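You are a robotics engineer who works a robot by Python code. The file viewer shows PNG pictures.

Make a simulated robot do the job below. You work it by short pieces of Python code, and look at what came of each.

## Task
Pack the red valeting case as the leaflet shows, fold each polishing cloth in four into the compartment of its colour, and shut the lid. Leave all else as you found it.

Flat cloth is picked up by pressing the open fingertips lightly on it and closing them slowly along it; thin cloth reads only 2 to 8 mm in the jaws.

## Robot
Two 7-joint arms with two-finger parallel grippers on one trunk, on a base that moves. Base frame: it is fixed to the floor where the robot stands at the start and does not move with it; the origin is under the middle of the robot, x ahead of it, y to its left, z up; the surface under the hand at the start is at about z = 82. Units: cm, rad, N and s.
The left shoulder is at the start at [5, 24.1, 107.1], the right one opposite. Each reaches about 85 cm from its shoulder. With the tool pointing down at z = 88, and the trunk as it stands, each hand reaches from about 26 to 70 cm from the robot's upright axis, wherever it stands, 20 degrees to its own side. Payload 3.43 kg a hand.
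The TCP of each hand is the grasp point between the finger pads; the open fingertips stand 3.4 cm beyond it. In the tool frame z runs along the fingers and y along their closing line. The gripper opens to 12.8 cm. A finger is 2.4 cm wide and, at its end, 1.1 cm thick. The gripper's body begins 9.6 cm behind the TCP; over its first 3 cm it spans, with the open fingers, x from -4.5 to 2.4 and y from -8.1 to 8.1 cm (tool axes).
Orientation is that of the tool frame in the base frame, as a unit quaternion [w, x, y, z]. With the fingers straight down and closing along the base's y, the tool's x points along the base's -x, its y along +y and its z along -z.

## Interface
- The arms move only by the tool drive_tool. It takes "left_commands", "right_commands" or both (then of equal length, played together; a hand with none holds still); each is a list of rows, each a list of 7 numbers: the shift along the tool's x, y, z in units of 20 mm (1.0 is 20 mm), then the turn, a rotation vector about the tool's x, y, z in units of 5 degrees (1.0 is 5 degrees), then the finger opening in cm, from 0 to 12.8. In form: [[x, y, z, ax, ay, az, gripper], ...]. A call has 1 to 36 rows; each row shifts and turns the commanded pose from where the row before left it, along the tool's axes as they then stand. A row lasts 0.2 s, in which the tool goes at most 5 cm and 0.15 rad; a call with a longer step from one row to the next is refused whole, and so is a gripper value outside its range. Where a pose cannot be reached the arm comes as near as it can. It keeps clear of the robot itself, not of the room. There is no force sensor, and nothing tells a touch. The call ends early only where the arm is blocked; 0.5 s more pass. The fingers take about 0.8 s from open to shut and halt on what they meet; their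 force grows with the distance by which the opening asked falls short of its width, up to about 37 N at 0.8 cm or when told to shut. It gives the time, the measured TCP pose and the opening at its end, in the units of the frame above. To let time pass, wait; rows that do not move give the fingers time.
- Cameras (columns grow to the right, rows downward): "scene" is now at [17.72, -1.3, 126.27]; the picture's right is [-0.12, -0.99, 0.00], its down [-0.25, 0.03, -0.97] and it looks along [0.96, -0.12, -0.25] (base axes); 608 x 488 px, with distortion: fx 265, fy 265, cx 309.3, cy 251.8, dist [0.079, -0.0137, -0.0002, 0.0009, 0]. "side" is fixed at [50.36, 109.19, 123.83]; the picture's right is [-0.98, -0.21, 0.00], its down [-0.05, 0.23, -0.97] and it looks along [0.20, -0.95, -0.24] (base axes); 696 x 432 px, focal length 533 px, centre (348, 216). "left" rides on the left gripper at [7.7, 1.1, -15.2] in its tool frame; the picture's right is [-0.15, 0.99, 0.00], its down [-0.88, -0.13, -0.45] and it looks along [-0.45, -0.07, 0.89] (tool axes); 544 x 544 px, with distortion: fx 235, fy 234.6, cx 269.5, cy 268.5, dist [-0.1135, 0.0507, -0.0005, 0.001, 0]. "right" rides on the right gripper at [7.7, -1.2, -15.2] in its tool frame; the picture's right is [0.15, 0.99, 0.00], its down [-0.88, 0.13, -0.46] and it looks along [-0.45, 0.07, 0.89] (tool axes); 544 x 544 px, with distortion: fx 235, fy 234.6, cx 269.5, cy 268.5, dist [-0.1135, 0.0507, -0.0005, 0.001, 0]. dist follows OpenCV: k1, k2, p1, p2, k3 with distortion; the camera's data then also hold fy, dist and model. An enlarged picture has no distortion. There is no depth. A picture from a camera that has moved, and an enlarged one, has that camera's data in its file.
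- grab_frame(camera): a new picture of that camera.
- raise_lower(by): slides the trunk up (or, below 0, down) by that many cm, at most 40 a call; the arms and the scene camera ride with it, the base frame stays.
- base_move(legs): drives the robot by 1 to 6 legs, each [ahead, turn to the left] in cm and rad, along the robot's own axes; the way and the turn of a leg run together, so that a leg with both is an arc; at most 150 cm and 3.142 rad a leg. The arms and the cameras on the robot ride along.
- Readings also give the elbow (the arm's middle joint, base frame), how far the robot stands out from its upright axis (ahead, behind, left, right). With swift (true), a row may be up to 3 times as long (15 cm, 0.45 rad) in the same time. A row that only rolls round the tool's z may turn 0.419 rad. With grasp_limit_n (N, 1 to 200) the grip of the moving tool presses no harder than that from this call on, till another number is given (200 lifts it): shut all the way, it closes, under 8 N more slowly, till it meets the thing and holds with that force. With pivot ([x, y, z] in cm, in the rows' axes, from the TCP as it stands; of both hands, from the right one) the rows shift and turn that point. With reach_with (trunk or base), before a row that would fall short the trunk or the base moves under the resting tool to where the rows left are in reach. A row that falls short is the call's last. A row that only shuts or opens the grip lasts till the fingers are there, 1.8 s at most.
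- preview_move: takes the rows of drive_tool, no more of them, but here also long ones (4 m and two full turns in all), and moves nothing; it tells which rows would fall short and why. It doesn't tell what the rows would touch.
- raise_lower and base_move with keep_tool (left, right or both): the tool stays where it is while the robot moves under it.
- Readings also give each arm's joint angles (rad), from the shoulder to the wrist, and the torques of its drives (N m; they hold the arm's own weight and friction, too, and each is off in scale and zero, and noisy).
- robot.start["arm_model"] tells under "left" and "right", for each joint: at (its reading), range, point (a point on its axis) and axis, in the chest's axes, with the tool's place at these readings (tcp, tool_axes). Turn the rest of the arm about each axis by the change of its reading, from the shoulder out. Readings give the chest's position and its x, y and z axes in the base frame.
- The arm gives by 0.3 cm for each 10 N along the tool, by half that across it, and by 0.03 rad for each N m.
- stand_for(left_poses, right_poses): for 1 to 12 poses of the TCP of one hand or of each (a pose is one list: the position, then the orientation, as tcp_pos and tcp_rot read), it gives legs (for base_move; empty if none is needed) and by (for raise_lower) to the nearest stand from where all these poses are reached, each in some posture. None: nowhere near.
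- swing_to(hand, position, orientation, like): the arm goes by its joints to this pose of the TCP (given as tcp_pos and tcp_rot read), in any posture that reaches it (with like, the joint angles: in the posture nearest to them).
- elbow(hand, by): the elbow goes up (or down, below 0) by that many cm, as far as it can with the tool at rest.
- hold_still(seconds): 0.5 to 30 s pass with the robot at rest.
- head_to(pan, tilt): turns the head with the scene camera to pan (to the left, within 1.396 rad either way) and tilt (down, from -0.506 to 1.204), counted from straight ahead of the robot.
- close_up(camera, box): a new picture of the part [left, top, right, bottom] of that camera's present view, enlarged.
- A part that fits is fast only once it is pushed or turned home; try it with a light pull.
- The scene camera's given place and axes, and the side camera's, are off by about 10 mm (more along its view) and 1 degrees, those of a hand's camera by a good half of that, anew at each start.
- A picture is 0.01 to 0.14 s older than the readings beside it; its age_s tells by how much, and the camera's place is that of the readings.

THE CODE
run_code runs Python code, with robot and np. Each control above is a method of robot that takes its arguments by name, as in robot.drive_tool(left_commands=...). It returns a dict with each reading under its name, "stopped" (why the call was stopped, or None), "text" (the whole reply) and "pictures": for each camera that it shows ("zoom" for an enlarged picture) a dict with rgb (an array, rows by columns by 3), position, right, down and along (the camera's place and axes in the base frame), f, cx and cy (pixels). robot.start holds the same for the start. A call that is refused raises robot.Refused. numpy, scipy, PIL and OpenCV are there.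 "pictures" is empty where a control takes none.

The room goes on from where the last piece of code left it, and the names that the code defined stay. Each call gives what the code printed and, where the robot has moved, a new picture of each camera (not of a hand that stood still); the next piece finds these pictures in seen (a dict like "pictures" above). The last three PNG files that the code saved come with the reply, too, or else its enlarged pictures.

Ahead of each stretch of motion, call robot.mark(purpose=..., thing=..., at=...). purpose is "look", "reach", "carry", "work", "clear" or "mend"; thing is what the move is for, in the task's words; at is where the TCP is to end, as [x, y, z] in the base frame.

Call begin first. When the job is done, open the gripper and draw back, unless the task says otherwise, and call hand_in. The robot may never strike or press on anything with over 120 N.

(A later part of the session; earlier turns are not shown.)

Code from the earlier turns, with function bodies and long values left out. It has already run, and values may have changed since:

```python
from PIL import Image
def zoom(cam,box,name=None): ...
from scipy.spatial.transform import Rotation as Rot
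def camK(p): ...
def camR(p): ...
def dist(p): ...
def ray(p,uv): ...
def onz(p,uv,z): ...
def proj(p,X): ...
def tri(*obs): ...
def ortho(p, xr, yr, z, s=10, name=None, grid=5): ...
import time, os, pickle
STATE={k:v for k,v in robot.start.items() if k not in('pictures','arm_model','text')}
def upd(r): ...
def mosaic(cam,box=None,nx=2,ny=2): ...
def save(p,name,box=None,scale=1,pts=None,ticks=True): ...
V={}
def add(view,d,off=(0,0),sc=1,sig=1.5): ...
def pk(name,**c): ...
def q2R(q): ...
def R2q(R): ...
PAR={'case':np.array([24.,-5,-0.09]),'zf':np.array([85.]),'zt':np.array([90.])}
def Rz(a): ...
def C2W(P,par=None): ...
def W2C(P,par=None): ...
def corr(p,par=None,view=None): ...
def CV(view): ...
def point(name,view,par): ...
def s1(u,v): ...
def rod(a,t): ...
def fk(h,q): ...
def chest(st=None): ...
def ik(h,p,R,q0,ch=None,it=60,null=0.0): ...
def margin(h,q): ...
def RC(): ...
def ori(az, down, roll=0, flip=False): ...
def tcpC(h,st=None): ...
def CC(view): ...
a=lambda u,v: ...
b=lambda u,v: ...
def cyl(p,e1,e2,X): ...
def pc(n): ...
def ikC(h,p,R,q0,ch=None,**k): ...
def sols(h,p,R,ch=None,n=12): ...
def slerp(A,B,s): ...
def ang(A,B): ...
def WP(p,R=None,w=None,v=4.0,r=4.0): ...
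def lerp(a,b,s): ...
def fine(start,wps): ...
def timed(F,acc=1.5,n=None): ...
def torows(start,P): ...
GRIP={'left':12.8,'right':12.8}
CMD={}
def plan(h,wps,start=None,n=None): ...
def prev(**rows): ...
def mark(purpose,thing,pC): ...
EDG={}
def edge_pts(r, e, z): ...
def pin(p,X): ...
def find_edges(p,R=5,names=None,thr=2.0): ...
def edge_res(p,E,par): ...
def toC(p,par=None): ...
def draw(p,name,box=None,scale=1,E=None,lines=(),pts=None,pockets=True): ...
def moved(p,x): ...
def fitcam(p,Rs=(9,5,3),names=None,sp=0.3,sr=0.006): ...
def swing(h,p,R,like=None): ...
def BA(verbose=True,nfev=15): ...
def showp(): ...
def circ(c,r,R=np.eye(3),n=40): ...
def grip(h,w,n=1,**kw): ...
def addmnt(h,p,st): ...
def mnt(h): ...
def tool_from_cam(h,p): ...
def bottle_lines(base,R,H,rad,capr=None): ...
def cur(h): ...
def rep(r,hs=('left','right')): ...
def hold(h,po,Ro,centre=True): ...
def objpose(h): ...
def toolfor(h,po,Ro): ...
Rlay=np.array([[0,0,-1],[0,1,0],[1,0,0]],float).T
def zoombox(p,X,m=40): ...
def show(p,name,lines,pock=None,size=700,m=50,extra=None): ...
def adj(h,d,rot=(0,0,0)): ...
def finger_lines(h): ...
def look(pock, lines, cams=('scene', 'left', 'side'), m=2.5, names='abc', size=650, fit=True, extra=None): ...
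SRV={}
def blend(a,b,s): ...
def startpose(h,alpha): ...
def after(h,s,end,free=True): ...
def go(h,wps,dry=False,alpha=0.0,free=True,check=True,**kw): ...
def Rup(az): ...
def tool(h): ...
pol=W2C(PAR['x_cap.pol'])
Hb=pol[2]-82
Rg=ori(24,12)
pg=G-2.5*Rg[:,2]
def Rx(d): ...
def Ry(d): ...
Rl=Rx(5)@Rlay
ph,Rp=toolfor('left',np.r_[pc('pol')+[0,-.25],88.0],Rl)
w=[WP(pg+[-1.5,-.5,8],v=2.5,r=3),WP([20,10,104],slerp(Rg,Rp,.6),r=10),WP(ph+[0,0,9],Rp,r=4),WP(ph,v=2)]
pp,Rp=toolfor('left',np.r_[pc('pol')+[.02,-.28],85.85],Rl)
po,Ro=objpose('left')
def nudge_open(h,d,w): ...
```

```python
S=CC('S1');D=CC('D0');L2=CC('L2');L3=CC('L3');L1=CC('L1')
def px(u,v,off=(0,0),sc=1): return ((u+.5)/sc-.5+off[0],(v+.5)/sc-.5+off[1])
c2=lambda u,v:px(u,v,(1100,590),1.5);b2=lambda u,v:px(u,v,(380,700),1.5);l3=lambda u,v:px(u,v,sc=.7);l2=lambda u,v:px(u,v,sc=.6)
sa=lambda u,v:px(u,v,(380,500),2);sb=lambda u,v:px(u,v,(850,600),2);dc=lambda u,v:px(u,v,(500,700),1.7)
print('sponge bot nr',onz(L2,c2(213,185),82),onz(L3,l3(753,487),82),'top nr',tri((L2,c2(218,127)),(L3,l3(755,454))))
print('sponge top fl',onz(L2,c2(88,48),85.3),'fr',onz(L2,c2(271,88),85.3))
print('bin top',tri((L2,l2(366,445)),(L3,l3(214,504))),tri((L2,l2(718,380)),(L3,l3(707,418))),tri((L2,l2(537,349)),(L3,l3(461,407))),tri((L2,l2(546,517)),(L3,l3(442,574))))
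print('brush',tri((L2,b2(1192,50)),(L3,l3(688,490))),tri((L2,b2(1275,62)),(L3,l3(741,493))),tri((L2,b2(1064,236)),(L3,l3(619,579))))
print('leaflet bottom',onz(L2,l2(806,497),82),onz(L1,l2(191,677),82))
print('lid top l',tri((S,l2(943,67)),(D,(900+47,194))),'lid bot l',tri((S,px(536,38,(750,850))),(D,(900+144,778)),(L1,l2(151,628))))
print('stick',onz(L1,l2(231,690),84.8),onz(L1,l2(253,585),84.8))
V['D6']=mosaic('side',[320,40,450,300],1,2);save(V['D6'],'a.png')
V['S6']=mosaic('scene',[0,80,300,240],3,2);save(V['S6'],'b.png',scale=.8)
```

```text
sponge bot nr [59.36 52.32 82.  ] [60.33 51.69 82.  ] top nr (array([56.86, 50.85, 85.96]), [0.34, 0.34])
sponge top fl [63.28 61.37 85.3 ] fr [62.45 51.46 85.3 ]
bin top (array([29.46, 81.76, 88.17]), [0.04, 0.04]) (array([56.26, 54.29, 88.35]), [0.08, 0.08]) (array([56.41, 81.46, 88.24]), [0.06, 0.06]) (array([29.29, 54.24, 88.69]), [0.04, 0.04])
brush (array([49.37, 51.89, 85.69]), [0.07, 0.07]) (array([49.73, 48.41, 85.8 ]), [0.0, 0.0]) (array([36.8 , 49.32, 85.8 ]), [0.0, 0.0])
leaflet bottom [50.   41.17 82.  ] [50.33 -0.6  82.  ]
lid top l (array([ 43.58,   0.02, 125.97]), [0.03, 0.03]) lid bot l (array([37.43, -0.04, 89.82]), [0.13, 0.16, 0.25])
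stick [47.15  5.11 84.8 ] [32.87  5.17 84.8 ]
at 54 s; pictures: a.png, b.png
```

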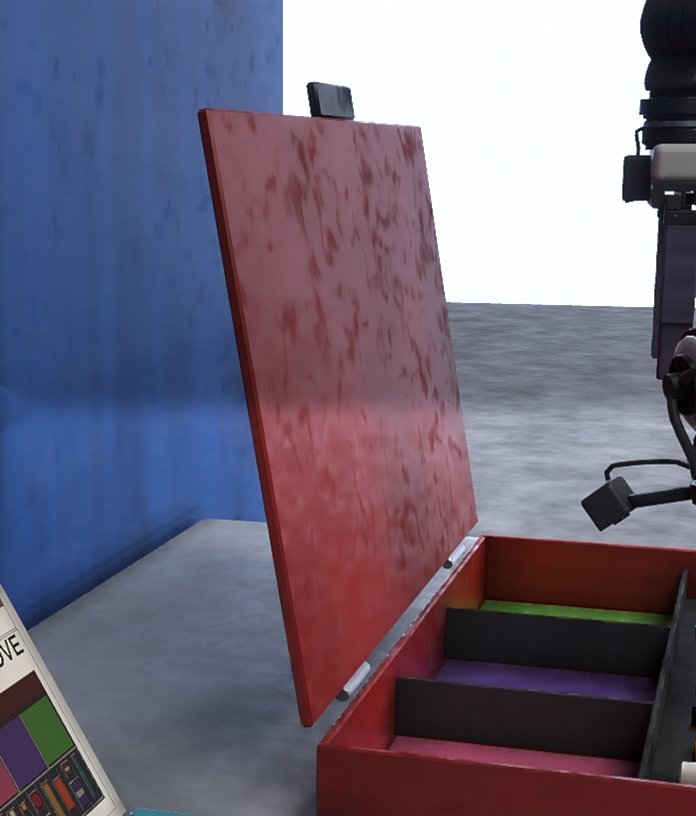

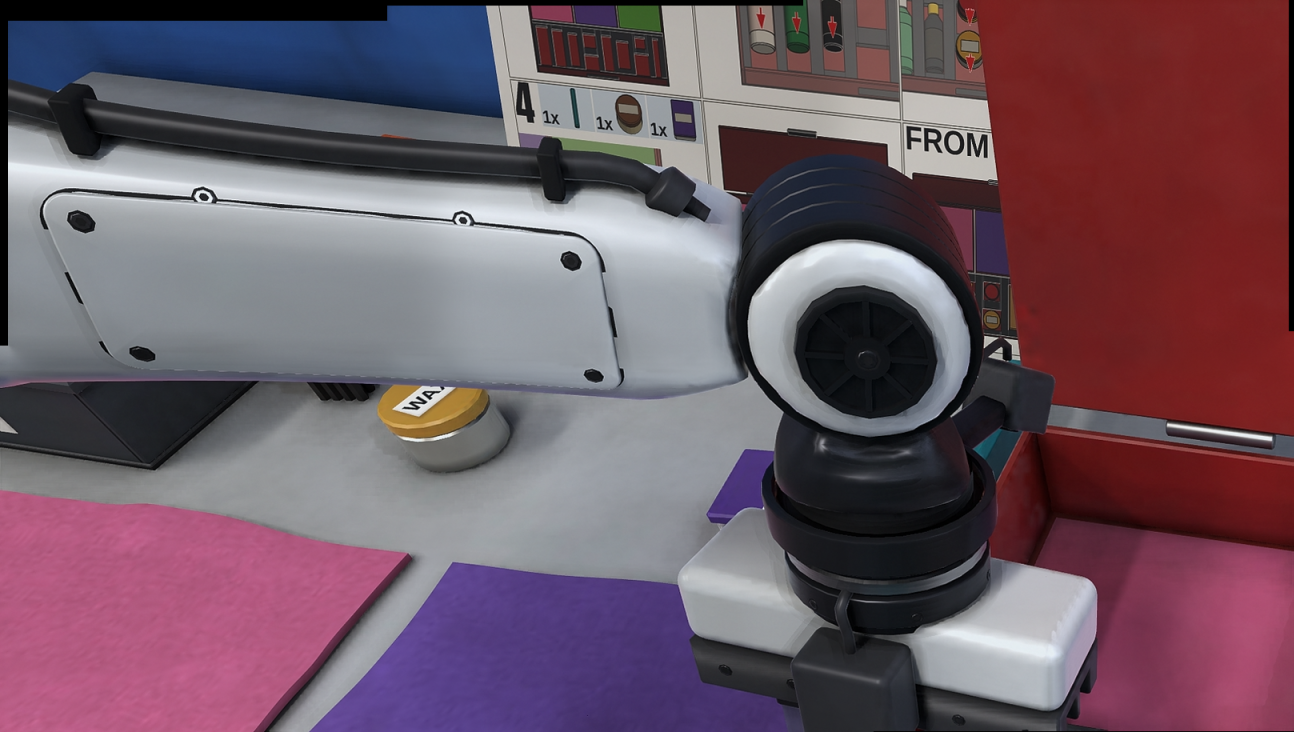

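```python
V['D7']=mosaic('side',[600,160,696,432],1,2);p=CV('D7')
ln=[]
for z in (79,82):
    ln.append(circ([0,0,z],23.5,n=120))
ln.append(circ([0,0,82],18,n=120))
draw(p,'a.png',lines=ln,pockets=False)
V['R2']=mosaic('right',[230,0,544,130],2,1);p=CV('R2')
draw(p,'b.png',lines=[circ([0,0,80],23.5,n=120),circ([0,0,80],18,n=120),np.array([[10,-20,80],[10,20,80]]),np.array([[0,17,80],[20,17,80]]),np.array([[0,-17,80],[20,-17,80]])],pockets=False)
```

```text
at 54 s; pictures: a.png, b.png
```

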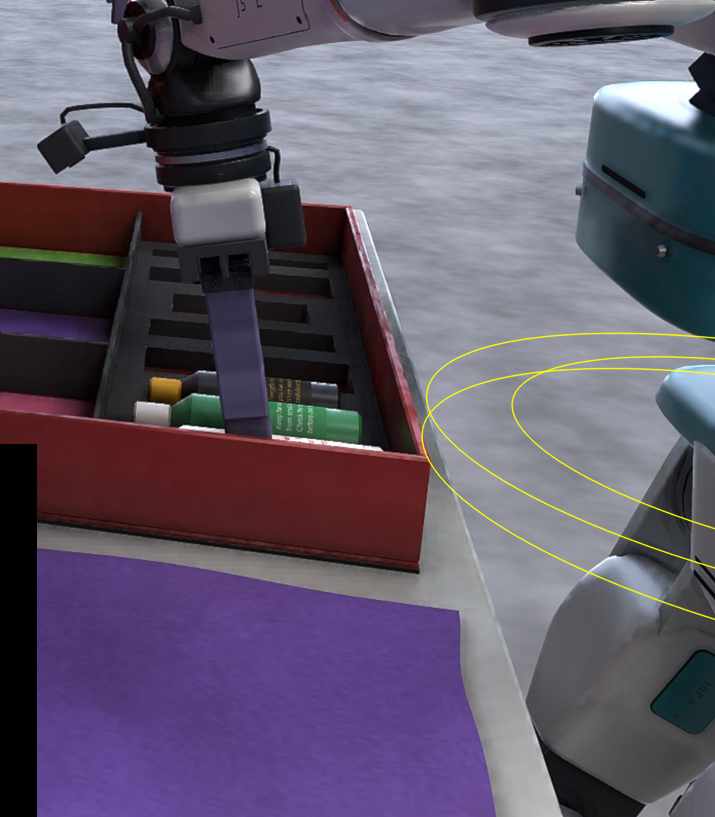

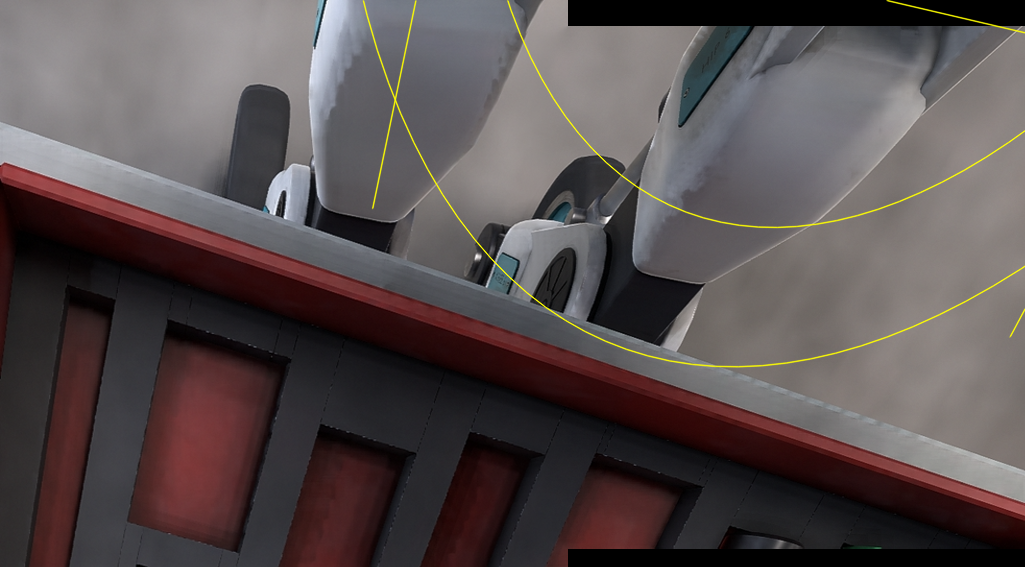

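```python
p,R=tool('left')
mark('clear','polish bottle',[7,-2,105])
r=go('left',[WP(p-7*R[:,2],v=2.5,r=2),WP([7,-2,105],ori(70,90),8.0)],alpha=.5)
def basepose():
    x,y,h=STATE['robot x, y, heading'];c=W2C(STATE['chest position']);return c[0],c[1],np.degrees(h-PAR['case'][2])
def base(legs,**kw):
    r=upd(robot.base_move(legs=[[float(a),float(b)] for a,b in legs],**kw));SRV.clear();CMD.clear();rep(r,['left']);print(STATE['stands out']);return r
mark('reach','sponge',[61.6,56.5,87])
r=base([[0,np.radians(-92-basepose()[2])]])
upd(robot.head_to(pan=1.25,tilt=0.7));
```

```text
t 58.1 stopped: None | chest [-26.92 -26.39 117.33] head 5.7
left [  7.06  -1.95 105.02] z [ 0. -0. -1.] x [ 0.34  0.94 -0.  ] w 8.01 err [0.06 0.05 0.02] [-0.07 -0.14  0.1 ] 
   q [ 2.08  0.93 -1.76  2.12  1.94 -1.61 -0.85] elb [ -9.  23. 127.] tq [12.7 -2.7  6.1 -3.  -0.1 -0.   0. ]
t 62.5 stopped: None | chest [-26.93 -26.39 117.33] head -92.1
left [ -7.27 -63.53 104.93] z [-0. -0. -1.] x [ 0.88 -0.47 -0.  ] w 8.01  
   q [ 2.08  0.93 -1.76  2.12  1.94 -1.61 -0.85] elb [ 20. -51. 127.] tq [13.4 -1.9  6.4 -2.8 -0.1 -0.1 -0. ]
[49.4, 28.0, 54.1, 52.4]
at 64 s; pictures: scene, right, left, side
```

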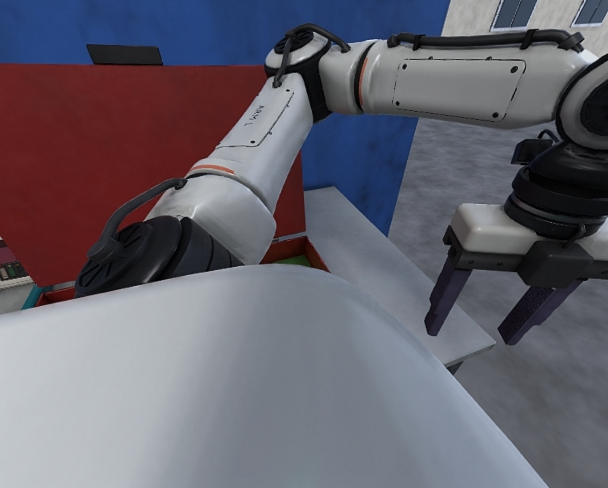

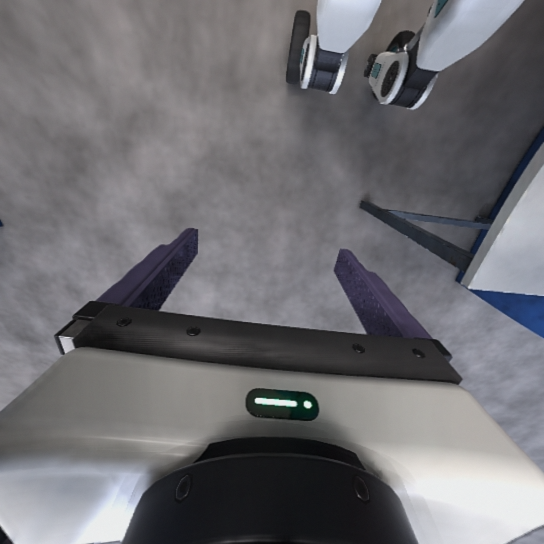

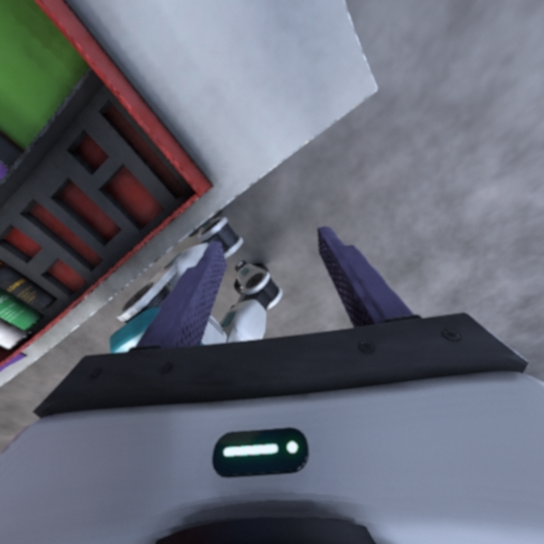

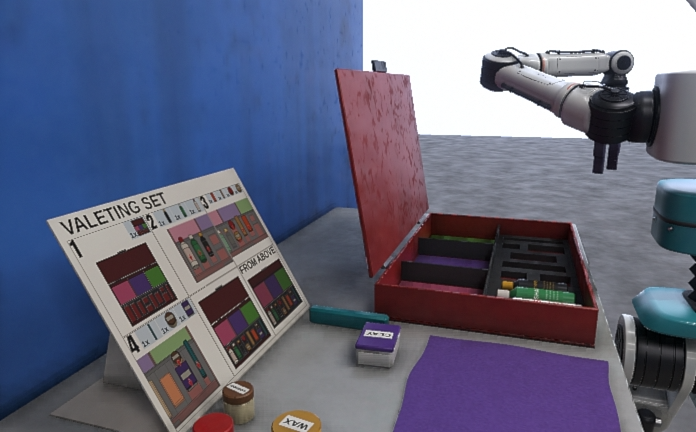

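```python
V['D8']=mosaic('side',[580,270,696,432],1,1);p=CC('D8')
ln=[np.array([[-3.5,-26,82],[-3.5,-26,79]]),np.array([[-3.5,-26,82],[-27,-26,82]]),np.array([[-3.5,-26,79],[-27,-26,79]])]+[np.array([[u,-26,70],[u,-26,84]]) for u in(-5,-7,-9)]
draw(p,'a.png',lines=ln,pockets=False,scale=1.5)
V['L8']=mosaic('left',[0,60,330,360],3,3)
q,E,x=fitcam(CC('L8'));EDG['L8']=E
draw(q,'b.png',scale=.6,lines=ln)
```

```text
fit: n 163 inl 163 med 0.27 shift [ 0.18 -0.06 -0.11] [0.1  0.04 0.04]
at 64 s; pictures: a.png, b.png
```

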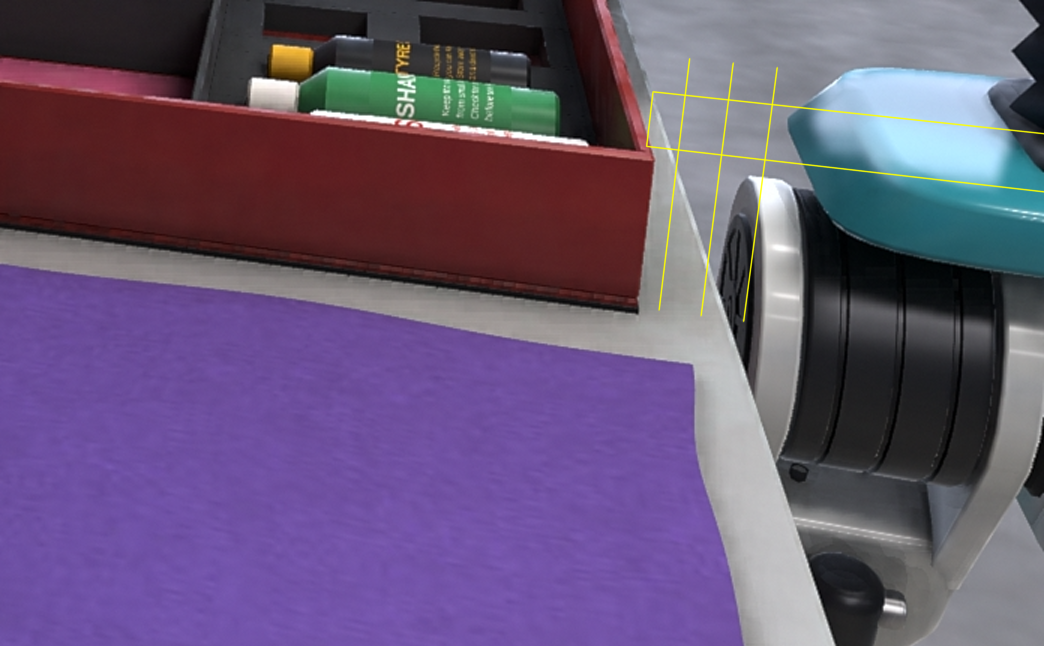

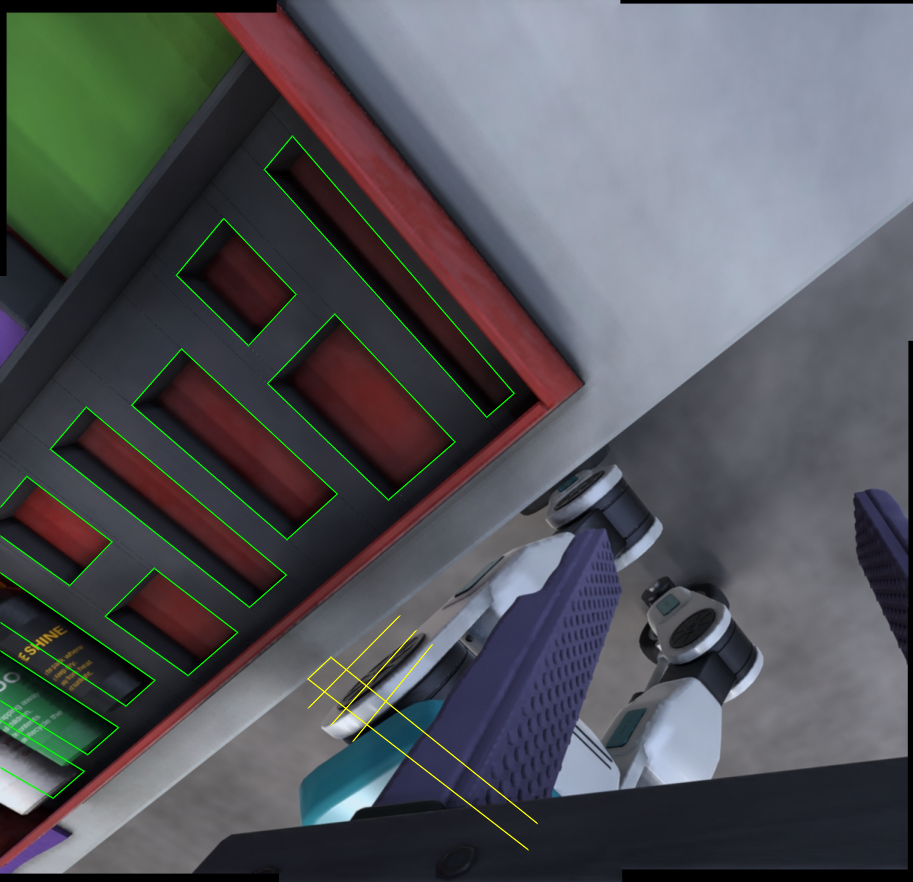

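```python
r=base([[-72,np.radians(2.5)]])
```

```text
t 68.1 stopped: None | chest [-25.64  46.51 117.29] head -90.0
left [ -4.64  10.19 104.94] z [-0.   -0.01 -1.  ] x [ 0.9  -0.43  0.  ] w 8.01  
   q [ 2.08  0.93 -1.76  2.12  1.94 -1.6  -0.85] elb [ 22.  24. 127.] tq [13.  -2.4  6.1 -3.  -0.2  0.   0. ]
[49.3, 28.0, 54.1, 52.4]
at 68 s; pictures: scene, right, left, side
```

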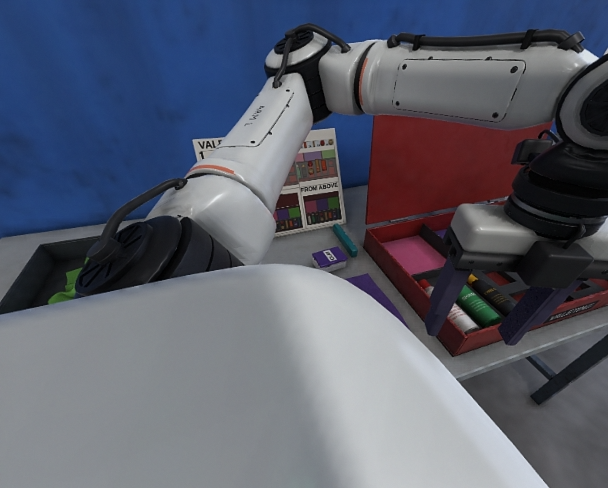

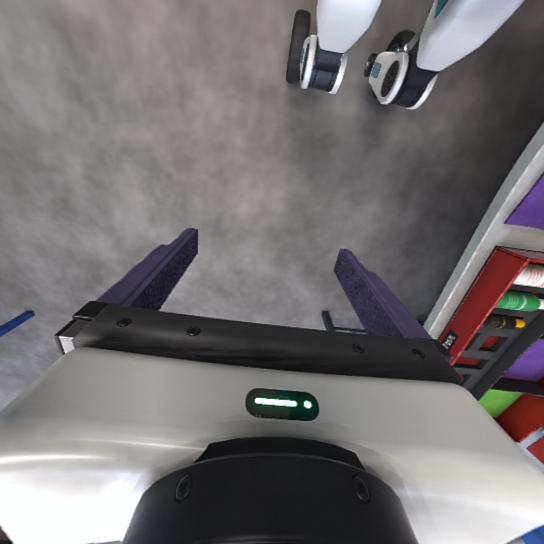

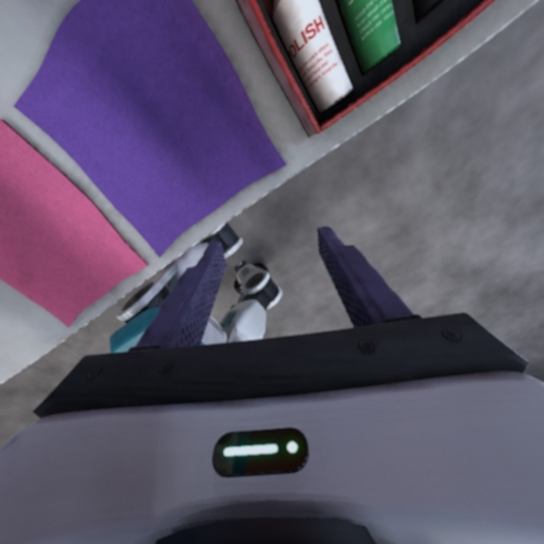

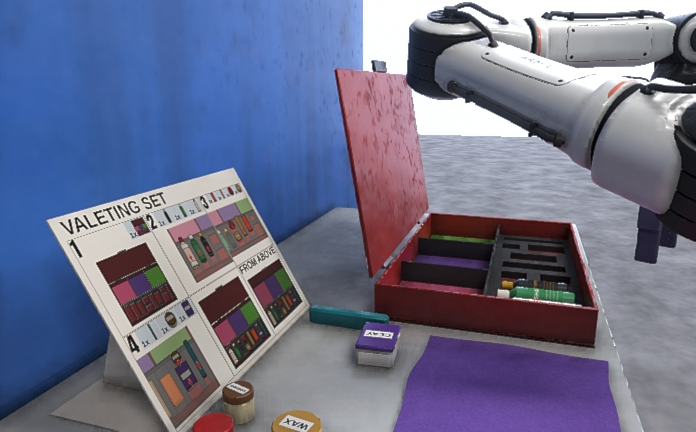

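```python
def simq(h,P,q0=None,ch=None,step=3):
    q=np.array(STATE[h+'_joint angles'] if q0 is None else q0);out=[]
    for i,(p,R,w) in enumerate(P):
        q,e,el=ikC(h,p,R,q,ch,it=30,null=0.03);out.append((q,e,W2C(el)))
        if step and(i%step==0 or i==len(P)-1): print(i,p.round(0),q,'e',round(e,2),'elb',W2C(el).round(0))
    return out
Rg=ori(0,68,flip=True);pre=np.array([61.6,56.5,85.3])-11*Rg[:,2]
w=[WP([28,32,103],ori(75,90),10,r=15,v=4.3),WP(pre,Rg,12.6,v=4.3)]
rows,P=plan('left',w);simq('left',P);go('left',w,dry=True)
```

```text
0 [ -4.  11. 105.] [ 2.07  0.97 -1.75  2.14  1.93 -1.62 -0.82] e 0.0 elb [ 23.  24. 126.]
3 [  3.  15. 105.] [ 2.1   1.27 -1.72  2.3   1.92 -1.73 -0.57] e 0.0 elb [ 27.  32. 123.]
6 [ 11.  20. 104.] [ 2.06  1.63 -1.6   2.38  1.89 -1.9  -0.39] e 0.0 elb [ 30.  41. 117.]
9 [ 18.  26. 104.] [ 1.83  1.97 -1.34  2.35  1.83 -1.96 -0.36] e 0.0 elb [ 28.  52. 115.]
12 [ 26.  31. 103.] [ 1.52  2.28 -1.21  2.23  1.79 -1.79 -0.38] e 0.0 elb [ 23.  60. 119.]
15 [ 33.  36. 102.] [ 1.44  2.48 -1.28  2.07  1.73 -1.62 -0.32] e 0.0 elb [ 19.  65. 121.]
18 [ 40.  42. 100.] [ 1.58  2.56 -1.38  1.91  1.56 -1.6  -0.18] e 0.0 elb [ 17.  66. 117.]
21 [47. 48. 98.] [ 1.76  2.57 -1.41  1.7   1.36 -1.6  -0.02] e 0.0 elb [ 17.  66. 113.]
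24 [53. 53. 97.] [ 1.77  2.52 -1.45  1.43  1.27 -1.46  0.18] e 0.0 elb [ 18.  65. 113.]
27 [57. 56. 95.] [ 1.78  2.45 -1.46  1.22  1.22 -1.37  0.31] e 0.0 elb [ 20.  64. 113.]
28 rows: every row is in reach
at 68 s; pictures: scene, side
```

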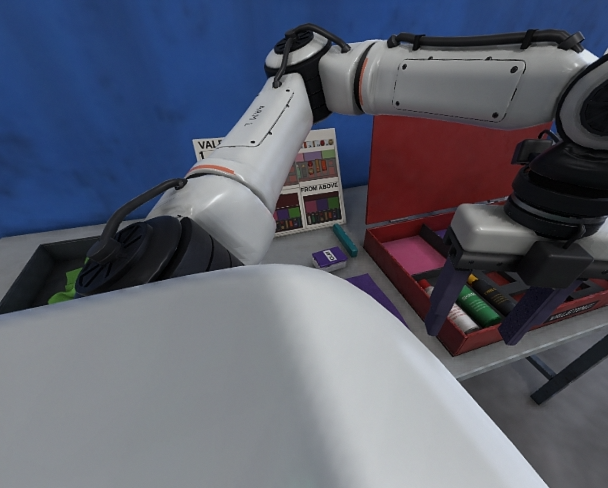

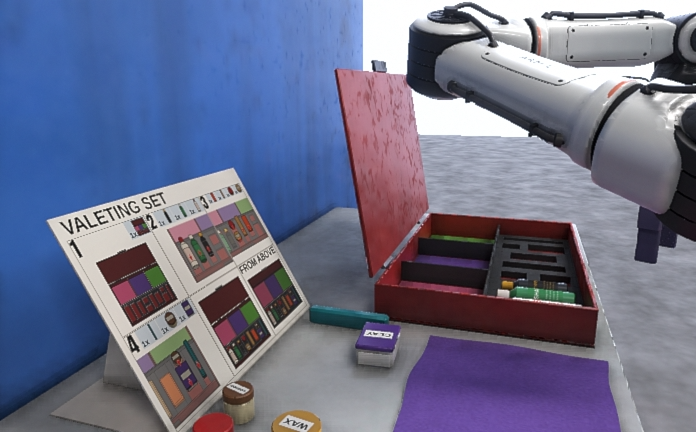

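```python
mark('reach','sponge',pre)
w=[WP([34,24,103],ori(75,90),10,r=16,v=4.3),WP(pre,Rg,12.6,v=4.3)]
r=go('left',w)
V['L9']=mosaic('left',[60,0,544,350],4,3);save(V['L9'],'a.png',scale=.65)
```

```text
t 74.1 stopped: None | chest [-25.54  46.34 117.38] head -90.2
left [57.33 56.35 95.61] z [ 0.38  0.   -0.93] x [-0.93  0.   -0.38] w 12.41 err [-0.15 -0.15  0.11] [ 0.3  -0.17 -0.08] 
   q [ 1.68  2.46 -1.51  1.23  1.32 -1.3   0.34] elb [ 19.  64. 115.] tq [-11.   -1.4   7.    0.1  -0.1   0.2  -0.1]
at 74 s; pictures: scene, left, side, a.png
```

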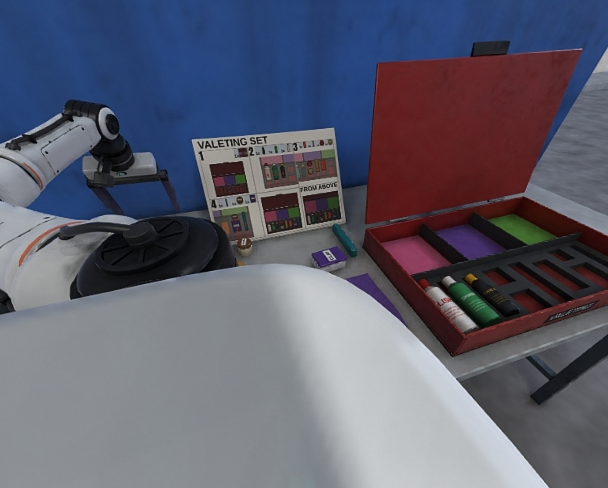

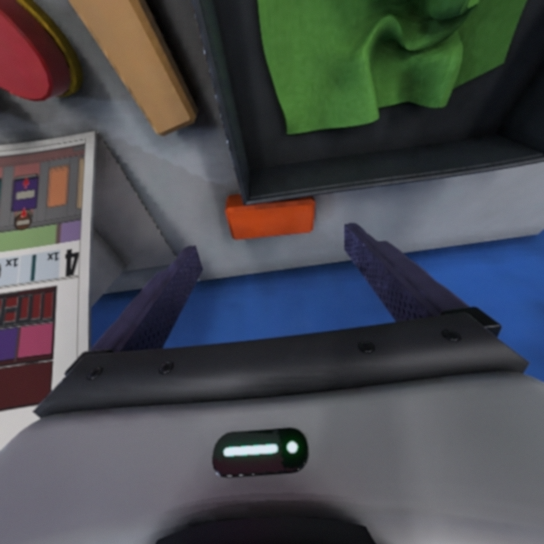

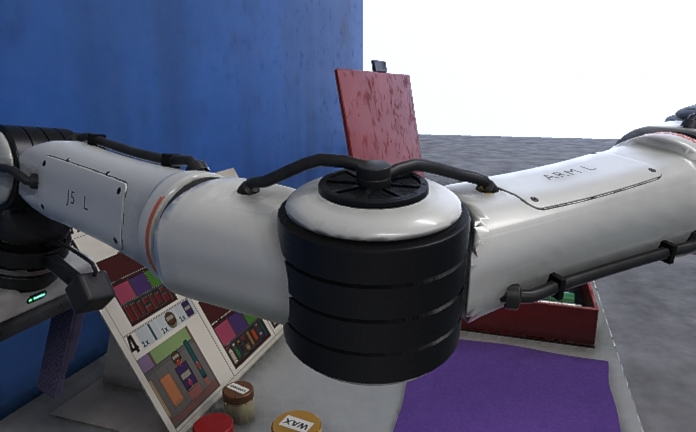

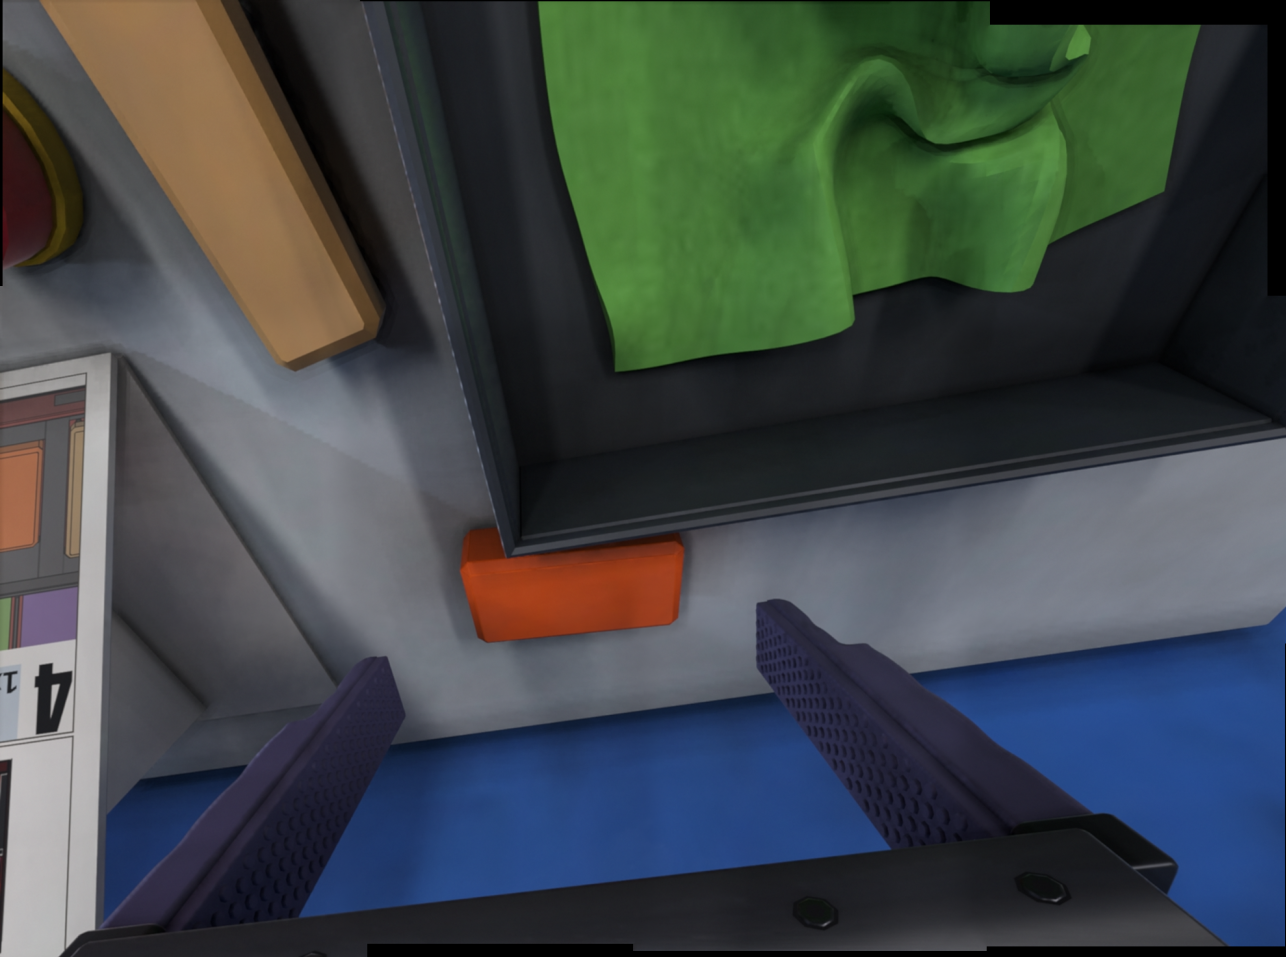

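```python
def box_lines(c,R,dim,zs=None):
    # c: centre of the bottom face; dim: length (x), width (y), height
    a,b,h=dim[0]/2,dim[1]/2,dim[2];q=np.array([[a,b],[-a,b],[-a,-b],[a,-b],[a,b]]);out=[]
    for z in (zs or (0,h)): out.append(np.c_[q,np.full(5,z)]@R.T+c)
    for k in range(4): out.append(np.array([[*q[k],0],[*q[k],h]])@R.T+c)
    return out
def multi(views,lines,name,size=420,m=25,pockets=False):
    ims=[]
    for p in views:
        p=CC(p) if isinstance(p,str) else p
        bx=zoombox(p,np.vstack(lines),m);bx=[int(max(0,bx[0])),int(max(0,bx[1])),int(min(p['rgb'].shape[1],bx[2])),int(min(p['rgb'].shape[0],bx[3]))]
        sc=round(size/max(bx[2]-bx[0],bx[3]-bx[1]),2);draw(p,'_t.png',bx,sc,lines=lines,pockets=pockets);im=np.array(Image.open('_t.png'))
        pad=np.zeros((size+6,im.shape[1]+6,3),np.uint8);pad[:im.shape[0],:im.shape[1]]=im[:size+6];ims.append(pad);print(bx[:2],sc,'x0',sum(i.shape[1] for i in ims[:-1]))
    os.remove('_t.png');Image.fromarray(np.hstack(ims)).save(name)
L9=CC('L9');l9=lambda u,v:px(u,v,sc=.65)
for uv in [(462,570),(685,547),(677,626),(482,643)]: print(onz(L9,l9(*uv),85.0))
print('bottom',onz(L9,l9(466,531),82.2))
print('bin corner',onz(L9,l9(508,557),88.3),'cloth corners',onz(L9,l9(617,370),83),onz(L9,l9(1165,190),82.8))
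sp=dict(c=np.array([61.9,56.5,82]),R=Rz(np.radians(85.5)),dim=(9.9,4.8,3.3))
multi(['L9','L2','L3'],box_lines(**sp),'a.png')
```

```text
[59.36 51.74 85.  ]
[59.96 61.64 85.  ]
[64.52 61.31 85.  ]
[63.76 51.52 85.  ]
bottom [59.17 51.83 82.2 ]
bin corner [56.88 54.39 88.3 ] cloth corners [53.1  59.37 83.  ] [50.67 77.61 82.8 ]
[683, 759] 1.06 x0 0
[1105, 589] 1.99 x0 427
[898, 580] 1.74 x0 853
at 74 s; pictures: a.png
```

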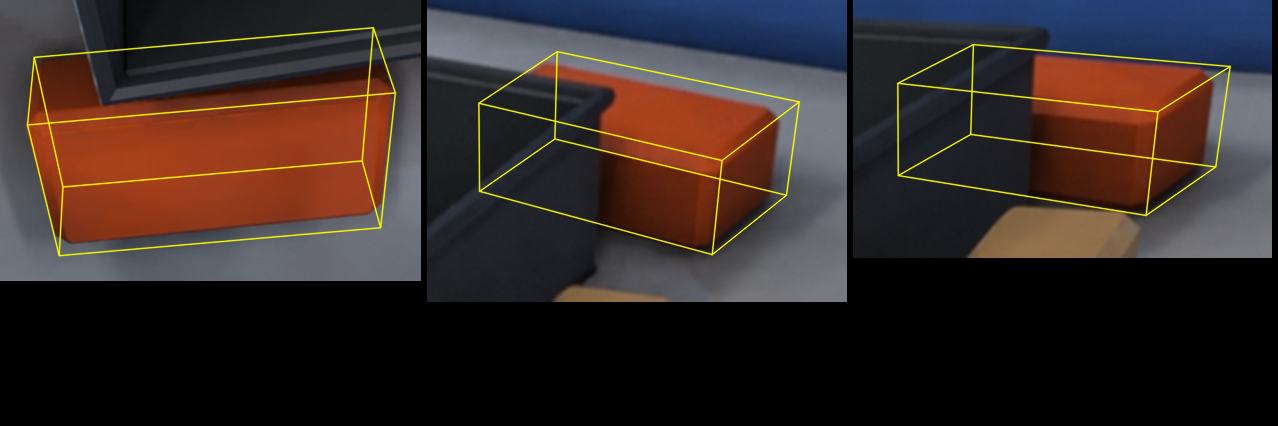

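```python
sp=dict(c=np.array([61.8,56.6,82]),R=Rz(np.radians(85.8)),dim=(9.9,4.8,3.2))
Rg=ori(-4.2,68,flip=True);pg=np.array([62.05,56.58,83.45])-3.4*Rg[:,2]
mark('reach','sponge',pg)
r=go('left',[WP(pg-5*Rg[:,2],Rg,12.4,v=2.2,r=2),WP(pg,v=1.6)],alpha=.6)
r=grip('left',8.8,grasp_limit_n=20)
hold('left',sp['c'],sp['R'])
po,Ro=objpose('left')
LK=look(None,box_lines(po,Ro,sp['dim'])+finger_lines('left'),cams=('left',))
```

```text
t 75.8 stopped: None | chest [-25.54  46.35 117.38] head -90.2
left [60.7  56.57 86.75] z [ 0.37 -0.03 -0.93] x [-0.93  0.07 -0.37] w 12.41 err [-0.08 -0.1   0.15] [0.01 0.14 0.12] 
   q [ 1.88  2.34 -1.71  0.92  1.31 -1.13  0.11] elb [ 22.  60. 111.] tq [-9.9 -4.4  5.5  1.  -0.2  0.4  0. ]
t 77.7 stopped: None | chest [-25.54  46.34 117.38] head -90.2
left [60.75 56.68 86.63] z [ 0.37 -0.03 -0.93] x [-0.93  0.07 -0.37] w 9.94 err [-0.03  0.01  0.03] [0.08 0.15 0.11] 
   q [ 1.88  2.34 -1.71  0.92  1.31 -1.13  0.11] elb [ 22.  61. 111.] tq [-9.9 -4.4  5.8  1.6 -0.1  0.3 -0. ]
held [0.74 0.   4.7 ]
a.png off [36, 114] sc 1.38
at 78 s; pictures: scene, left, side, a.png
```

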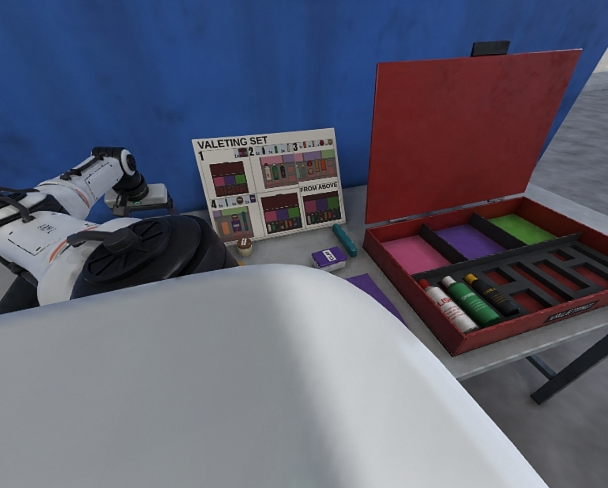

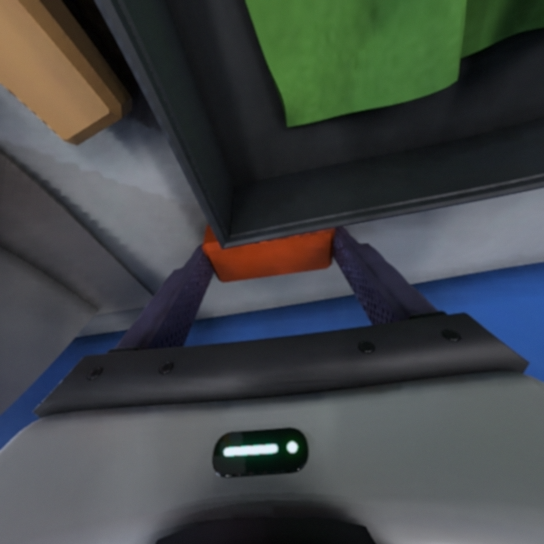

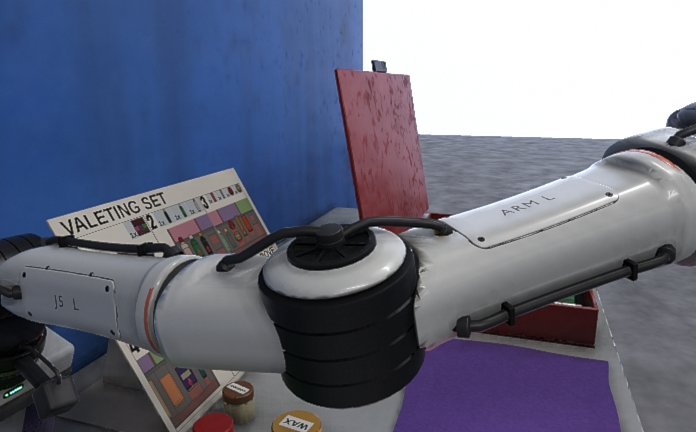

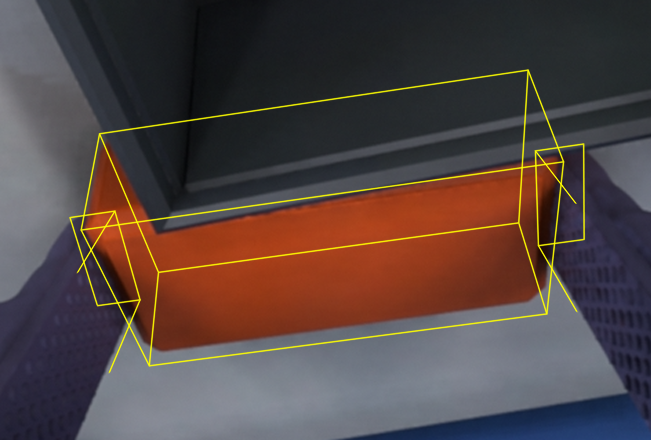

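```python
ph,Rp=toolfor('left',np.r_[pc('sponge'),85.0],np.eye(3));print(ph,Rp[:,2],Rp[:,0])
mark('carry','sponge',ph)
DR=23.0
w=[WP(pg+[0,0,9],v=2.5,r=2.5),WP([42,40,100],slerp(Rg,Rp,.3),r=14,v=4.3),WP([28,10,100],slerp(Rg,Rp,.7),r=14,v=4.3),WP(ph+[0,DR,9],Rp,v=4.3)]
r=go('left',w)
r=base([[DR,0]])
upd(robot.head_to(pan=0.55,tilt=0.7))
r=go('left',[WP(ph+[0,0,2],Rp,v=2.5,r=1),WP(ph,v=1.5)])
po,Ro=objpose('left');print('obj',po,Ro[:,0],Ro[:,2],'pocket',pc('sponge'))
LK=look('sponge',box_lines(po,Ro,sp['dim']))
```

```text
[  9.18 -38.03  89.63] [ 0.   -0.37 -0.93] [-0.    0.93 -0.37]
t 83.4 stopped: None | chest [-25.54  46.34 117.33] head -90.2
left [  9.29 -15.16  98.49] z [ 0.   -0.37 -0.93] x [-0.01  0.93 -0.37] w 9.94 err [ 0.11 -0.13 -0.14] [-0.15  0.19  0.39] 
   q [ 1.77  0.91 -1.78  1.42  1.51 -1.21  0.54] elb [ 22.  21. 121.] tq [18.8 -1.2  7.4 -1.2 -0.4  0.4  0. ]
t 85.4 stopped: None | chest [-25.65  23.03 117.25] head -89.8
left [  9.44 -38.38  98.49] z [ 0.   -0.37 -0.93] x [-0.    0.93 -0.37] w 9.94  
   q [ 1.77  0.91 -1.78  1.41  1.51 -1.21  0.53] elb [ 22.  -2. 121.] tq [18.5 -2.   7.4 -1.9 -0.2  0.2 -0. ]
[63.8, 28.0, 53.8, 52.3]
t 88.3 stopped: None | chest [-25.68  23.02 117.31] head -89.8
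left [  9.3  -37.79  89.66] z [ 0.   -0.37 -0.93] x [-0.    0.93 -0.37] w 9.94 err [0.12 0.24 0.03] [ 0.17  0.05 -0.05] 
   q [ 1.62  0.91 -1.83  1.44  1.42 -1.03  0.59] elb [ 22.  -2. 118.] tq [18.6 -0.4  7.4 -1.1 -0.3  0.3 -0. ]
obj [  9.31 -38.83  85.03] [ 1. -0. -0.] [ 0. -0.  1.] pocket [  9.19 -39.09]
fit: n 38 inl 36 med 0.5 shift [0.02 0.01 0.01] [-0.04  0.04  0.04]
a.png off [54, 34] sc 1.31
fit: n 69 inl 68 med 0.23 shift [0.04 0.1  0.  ] [-0.02 -0.01  0.03]
b.png off [36, 107] sc 1.39
c.png off [80, 47] sc 1.21
at 88 s; pictures: scene, right, left, side, a.png, b.png, c.png
```

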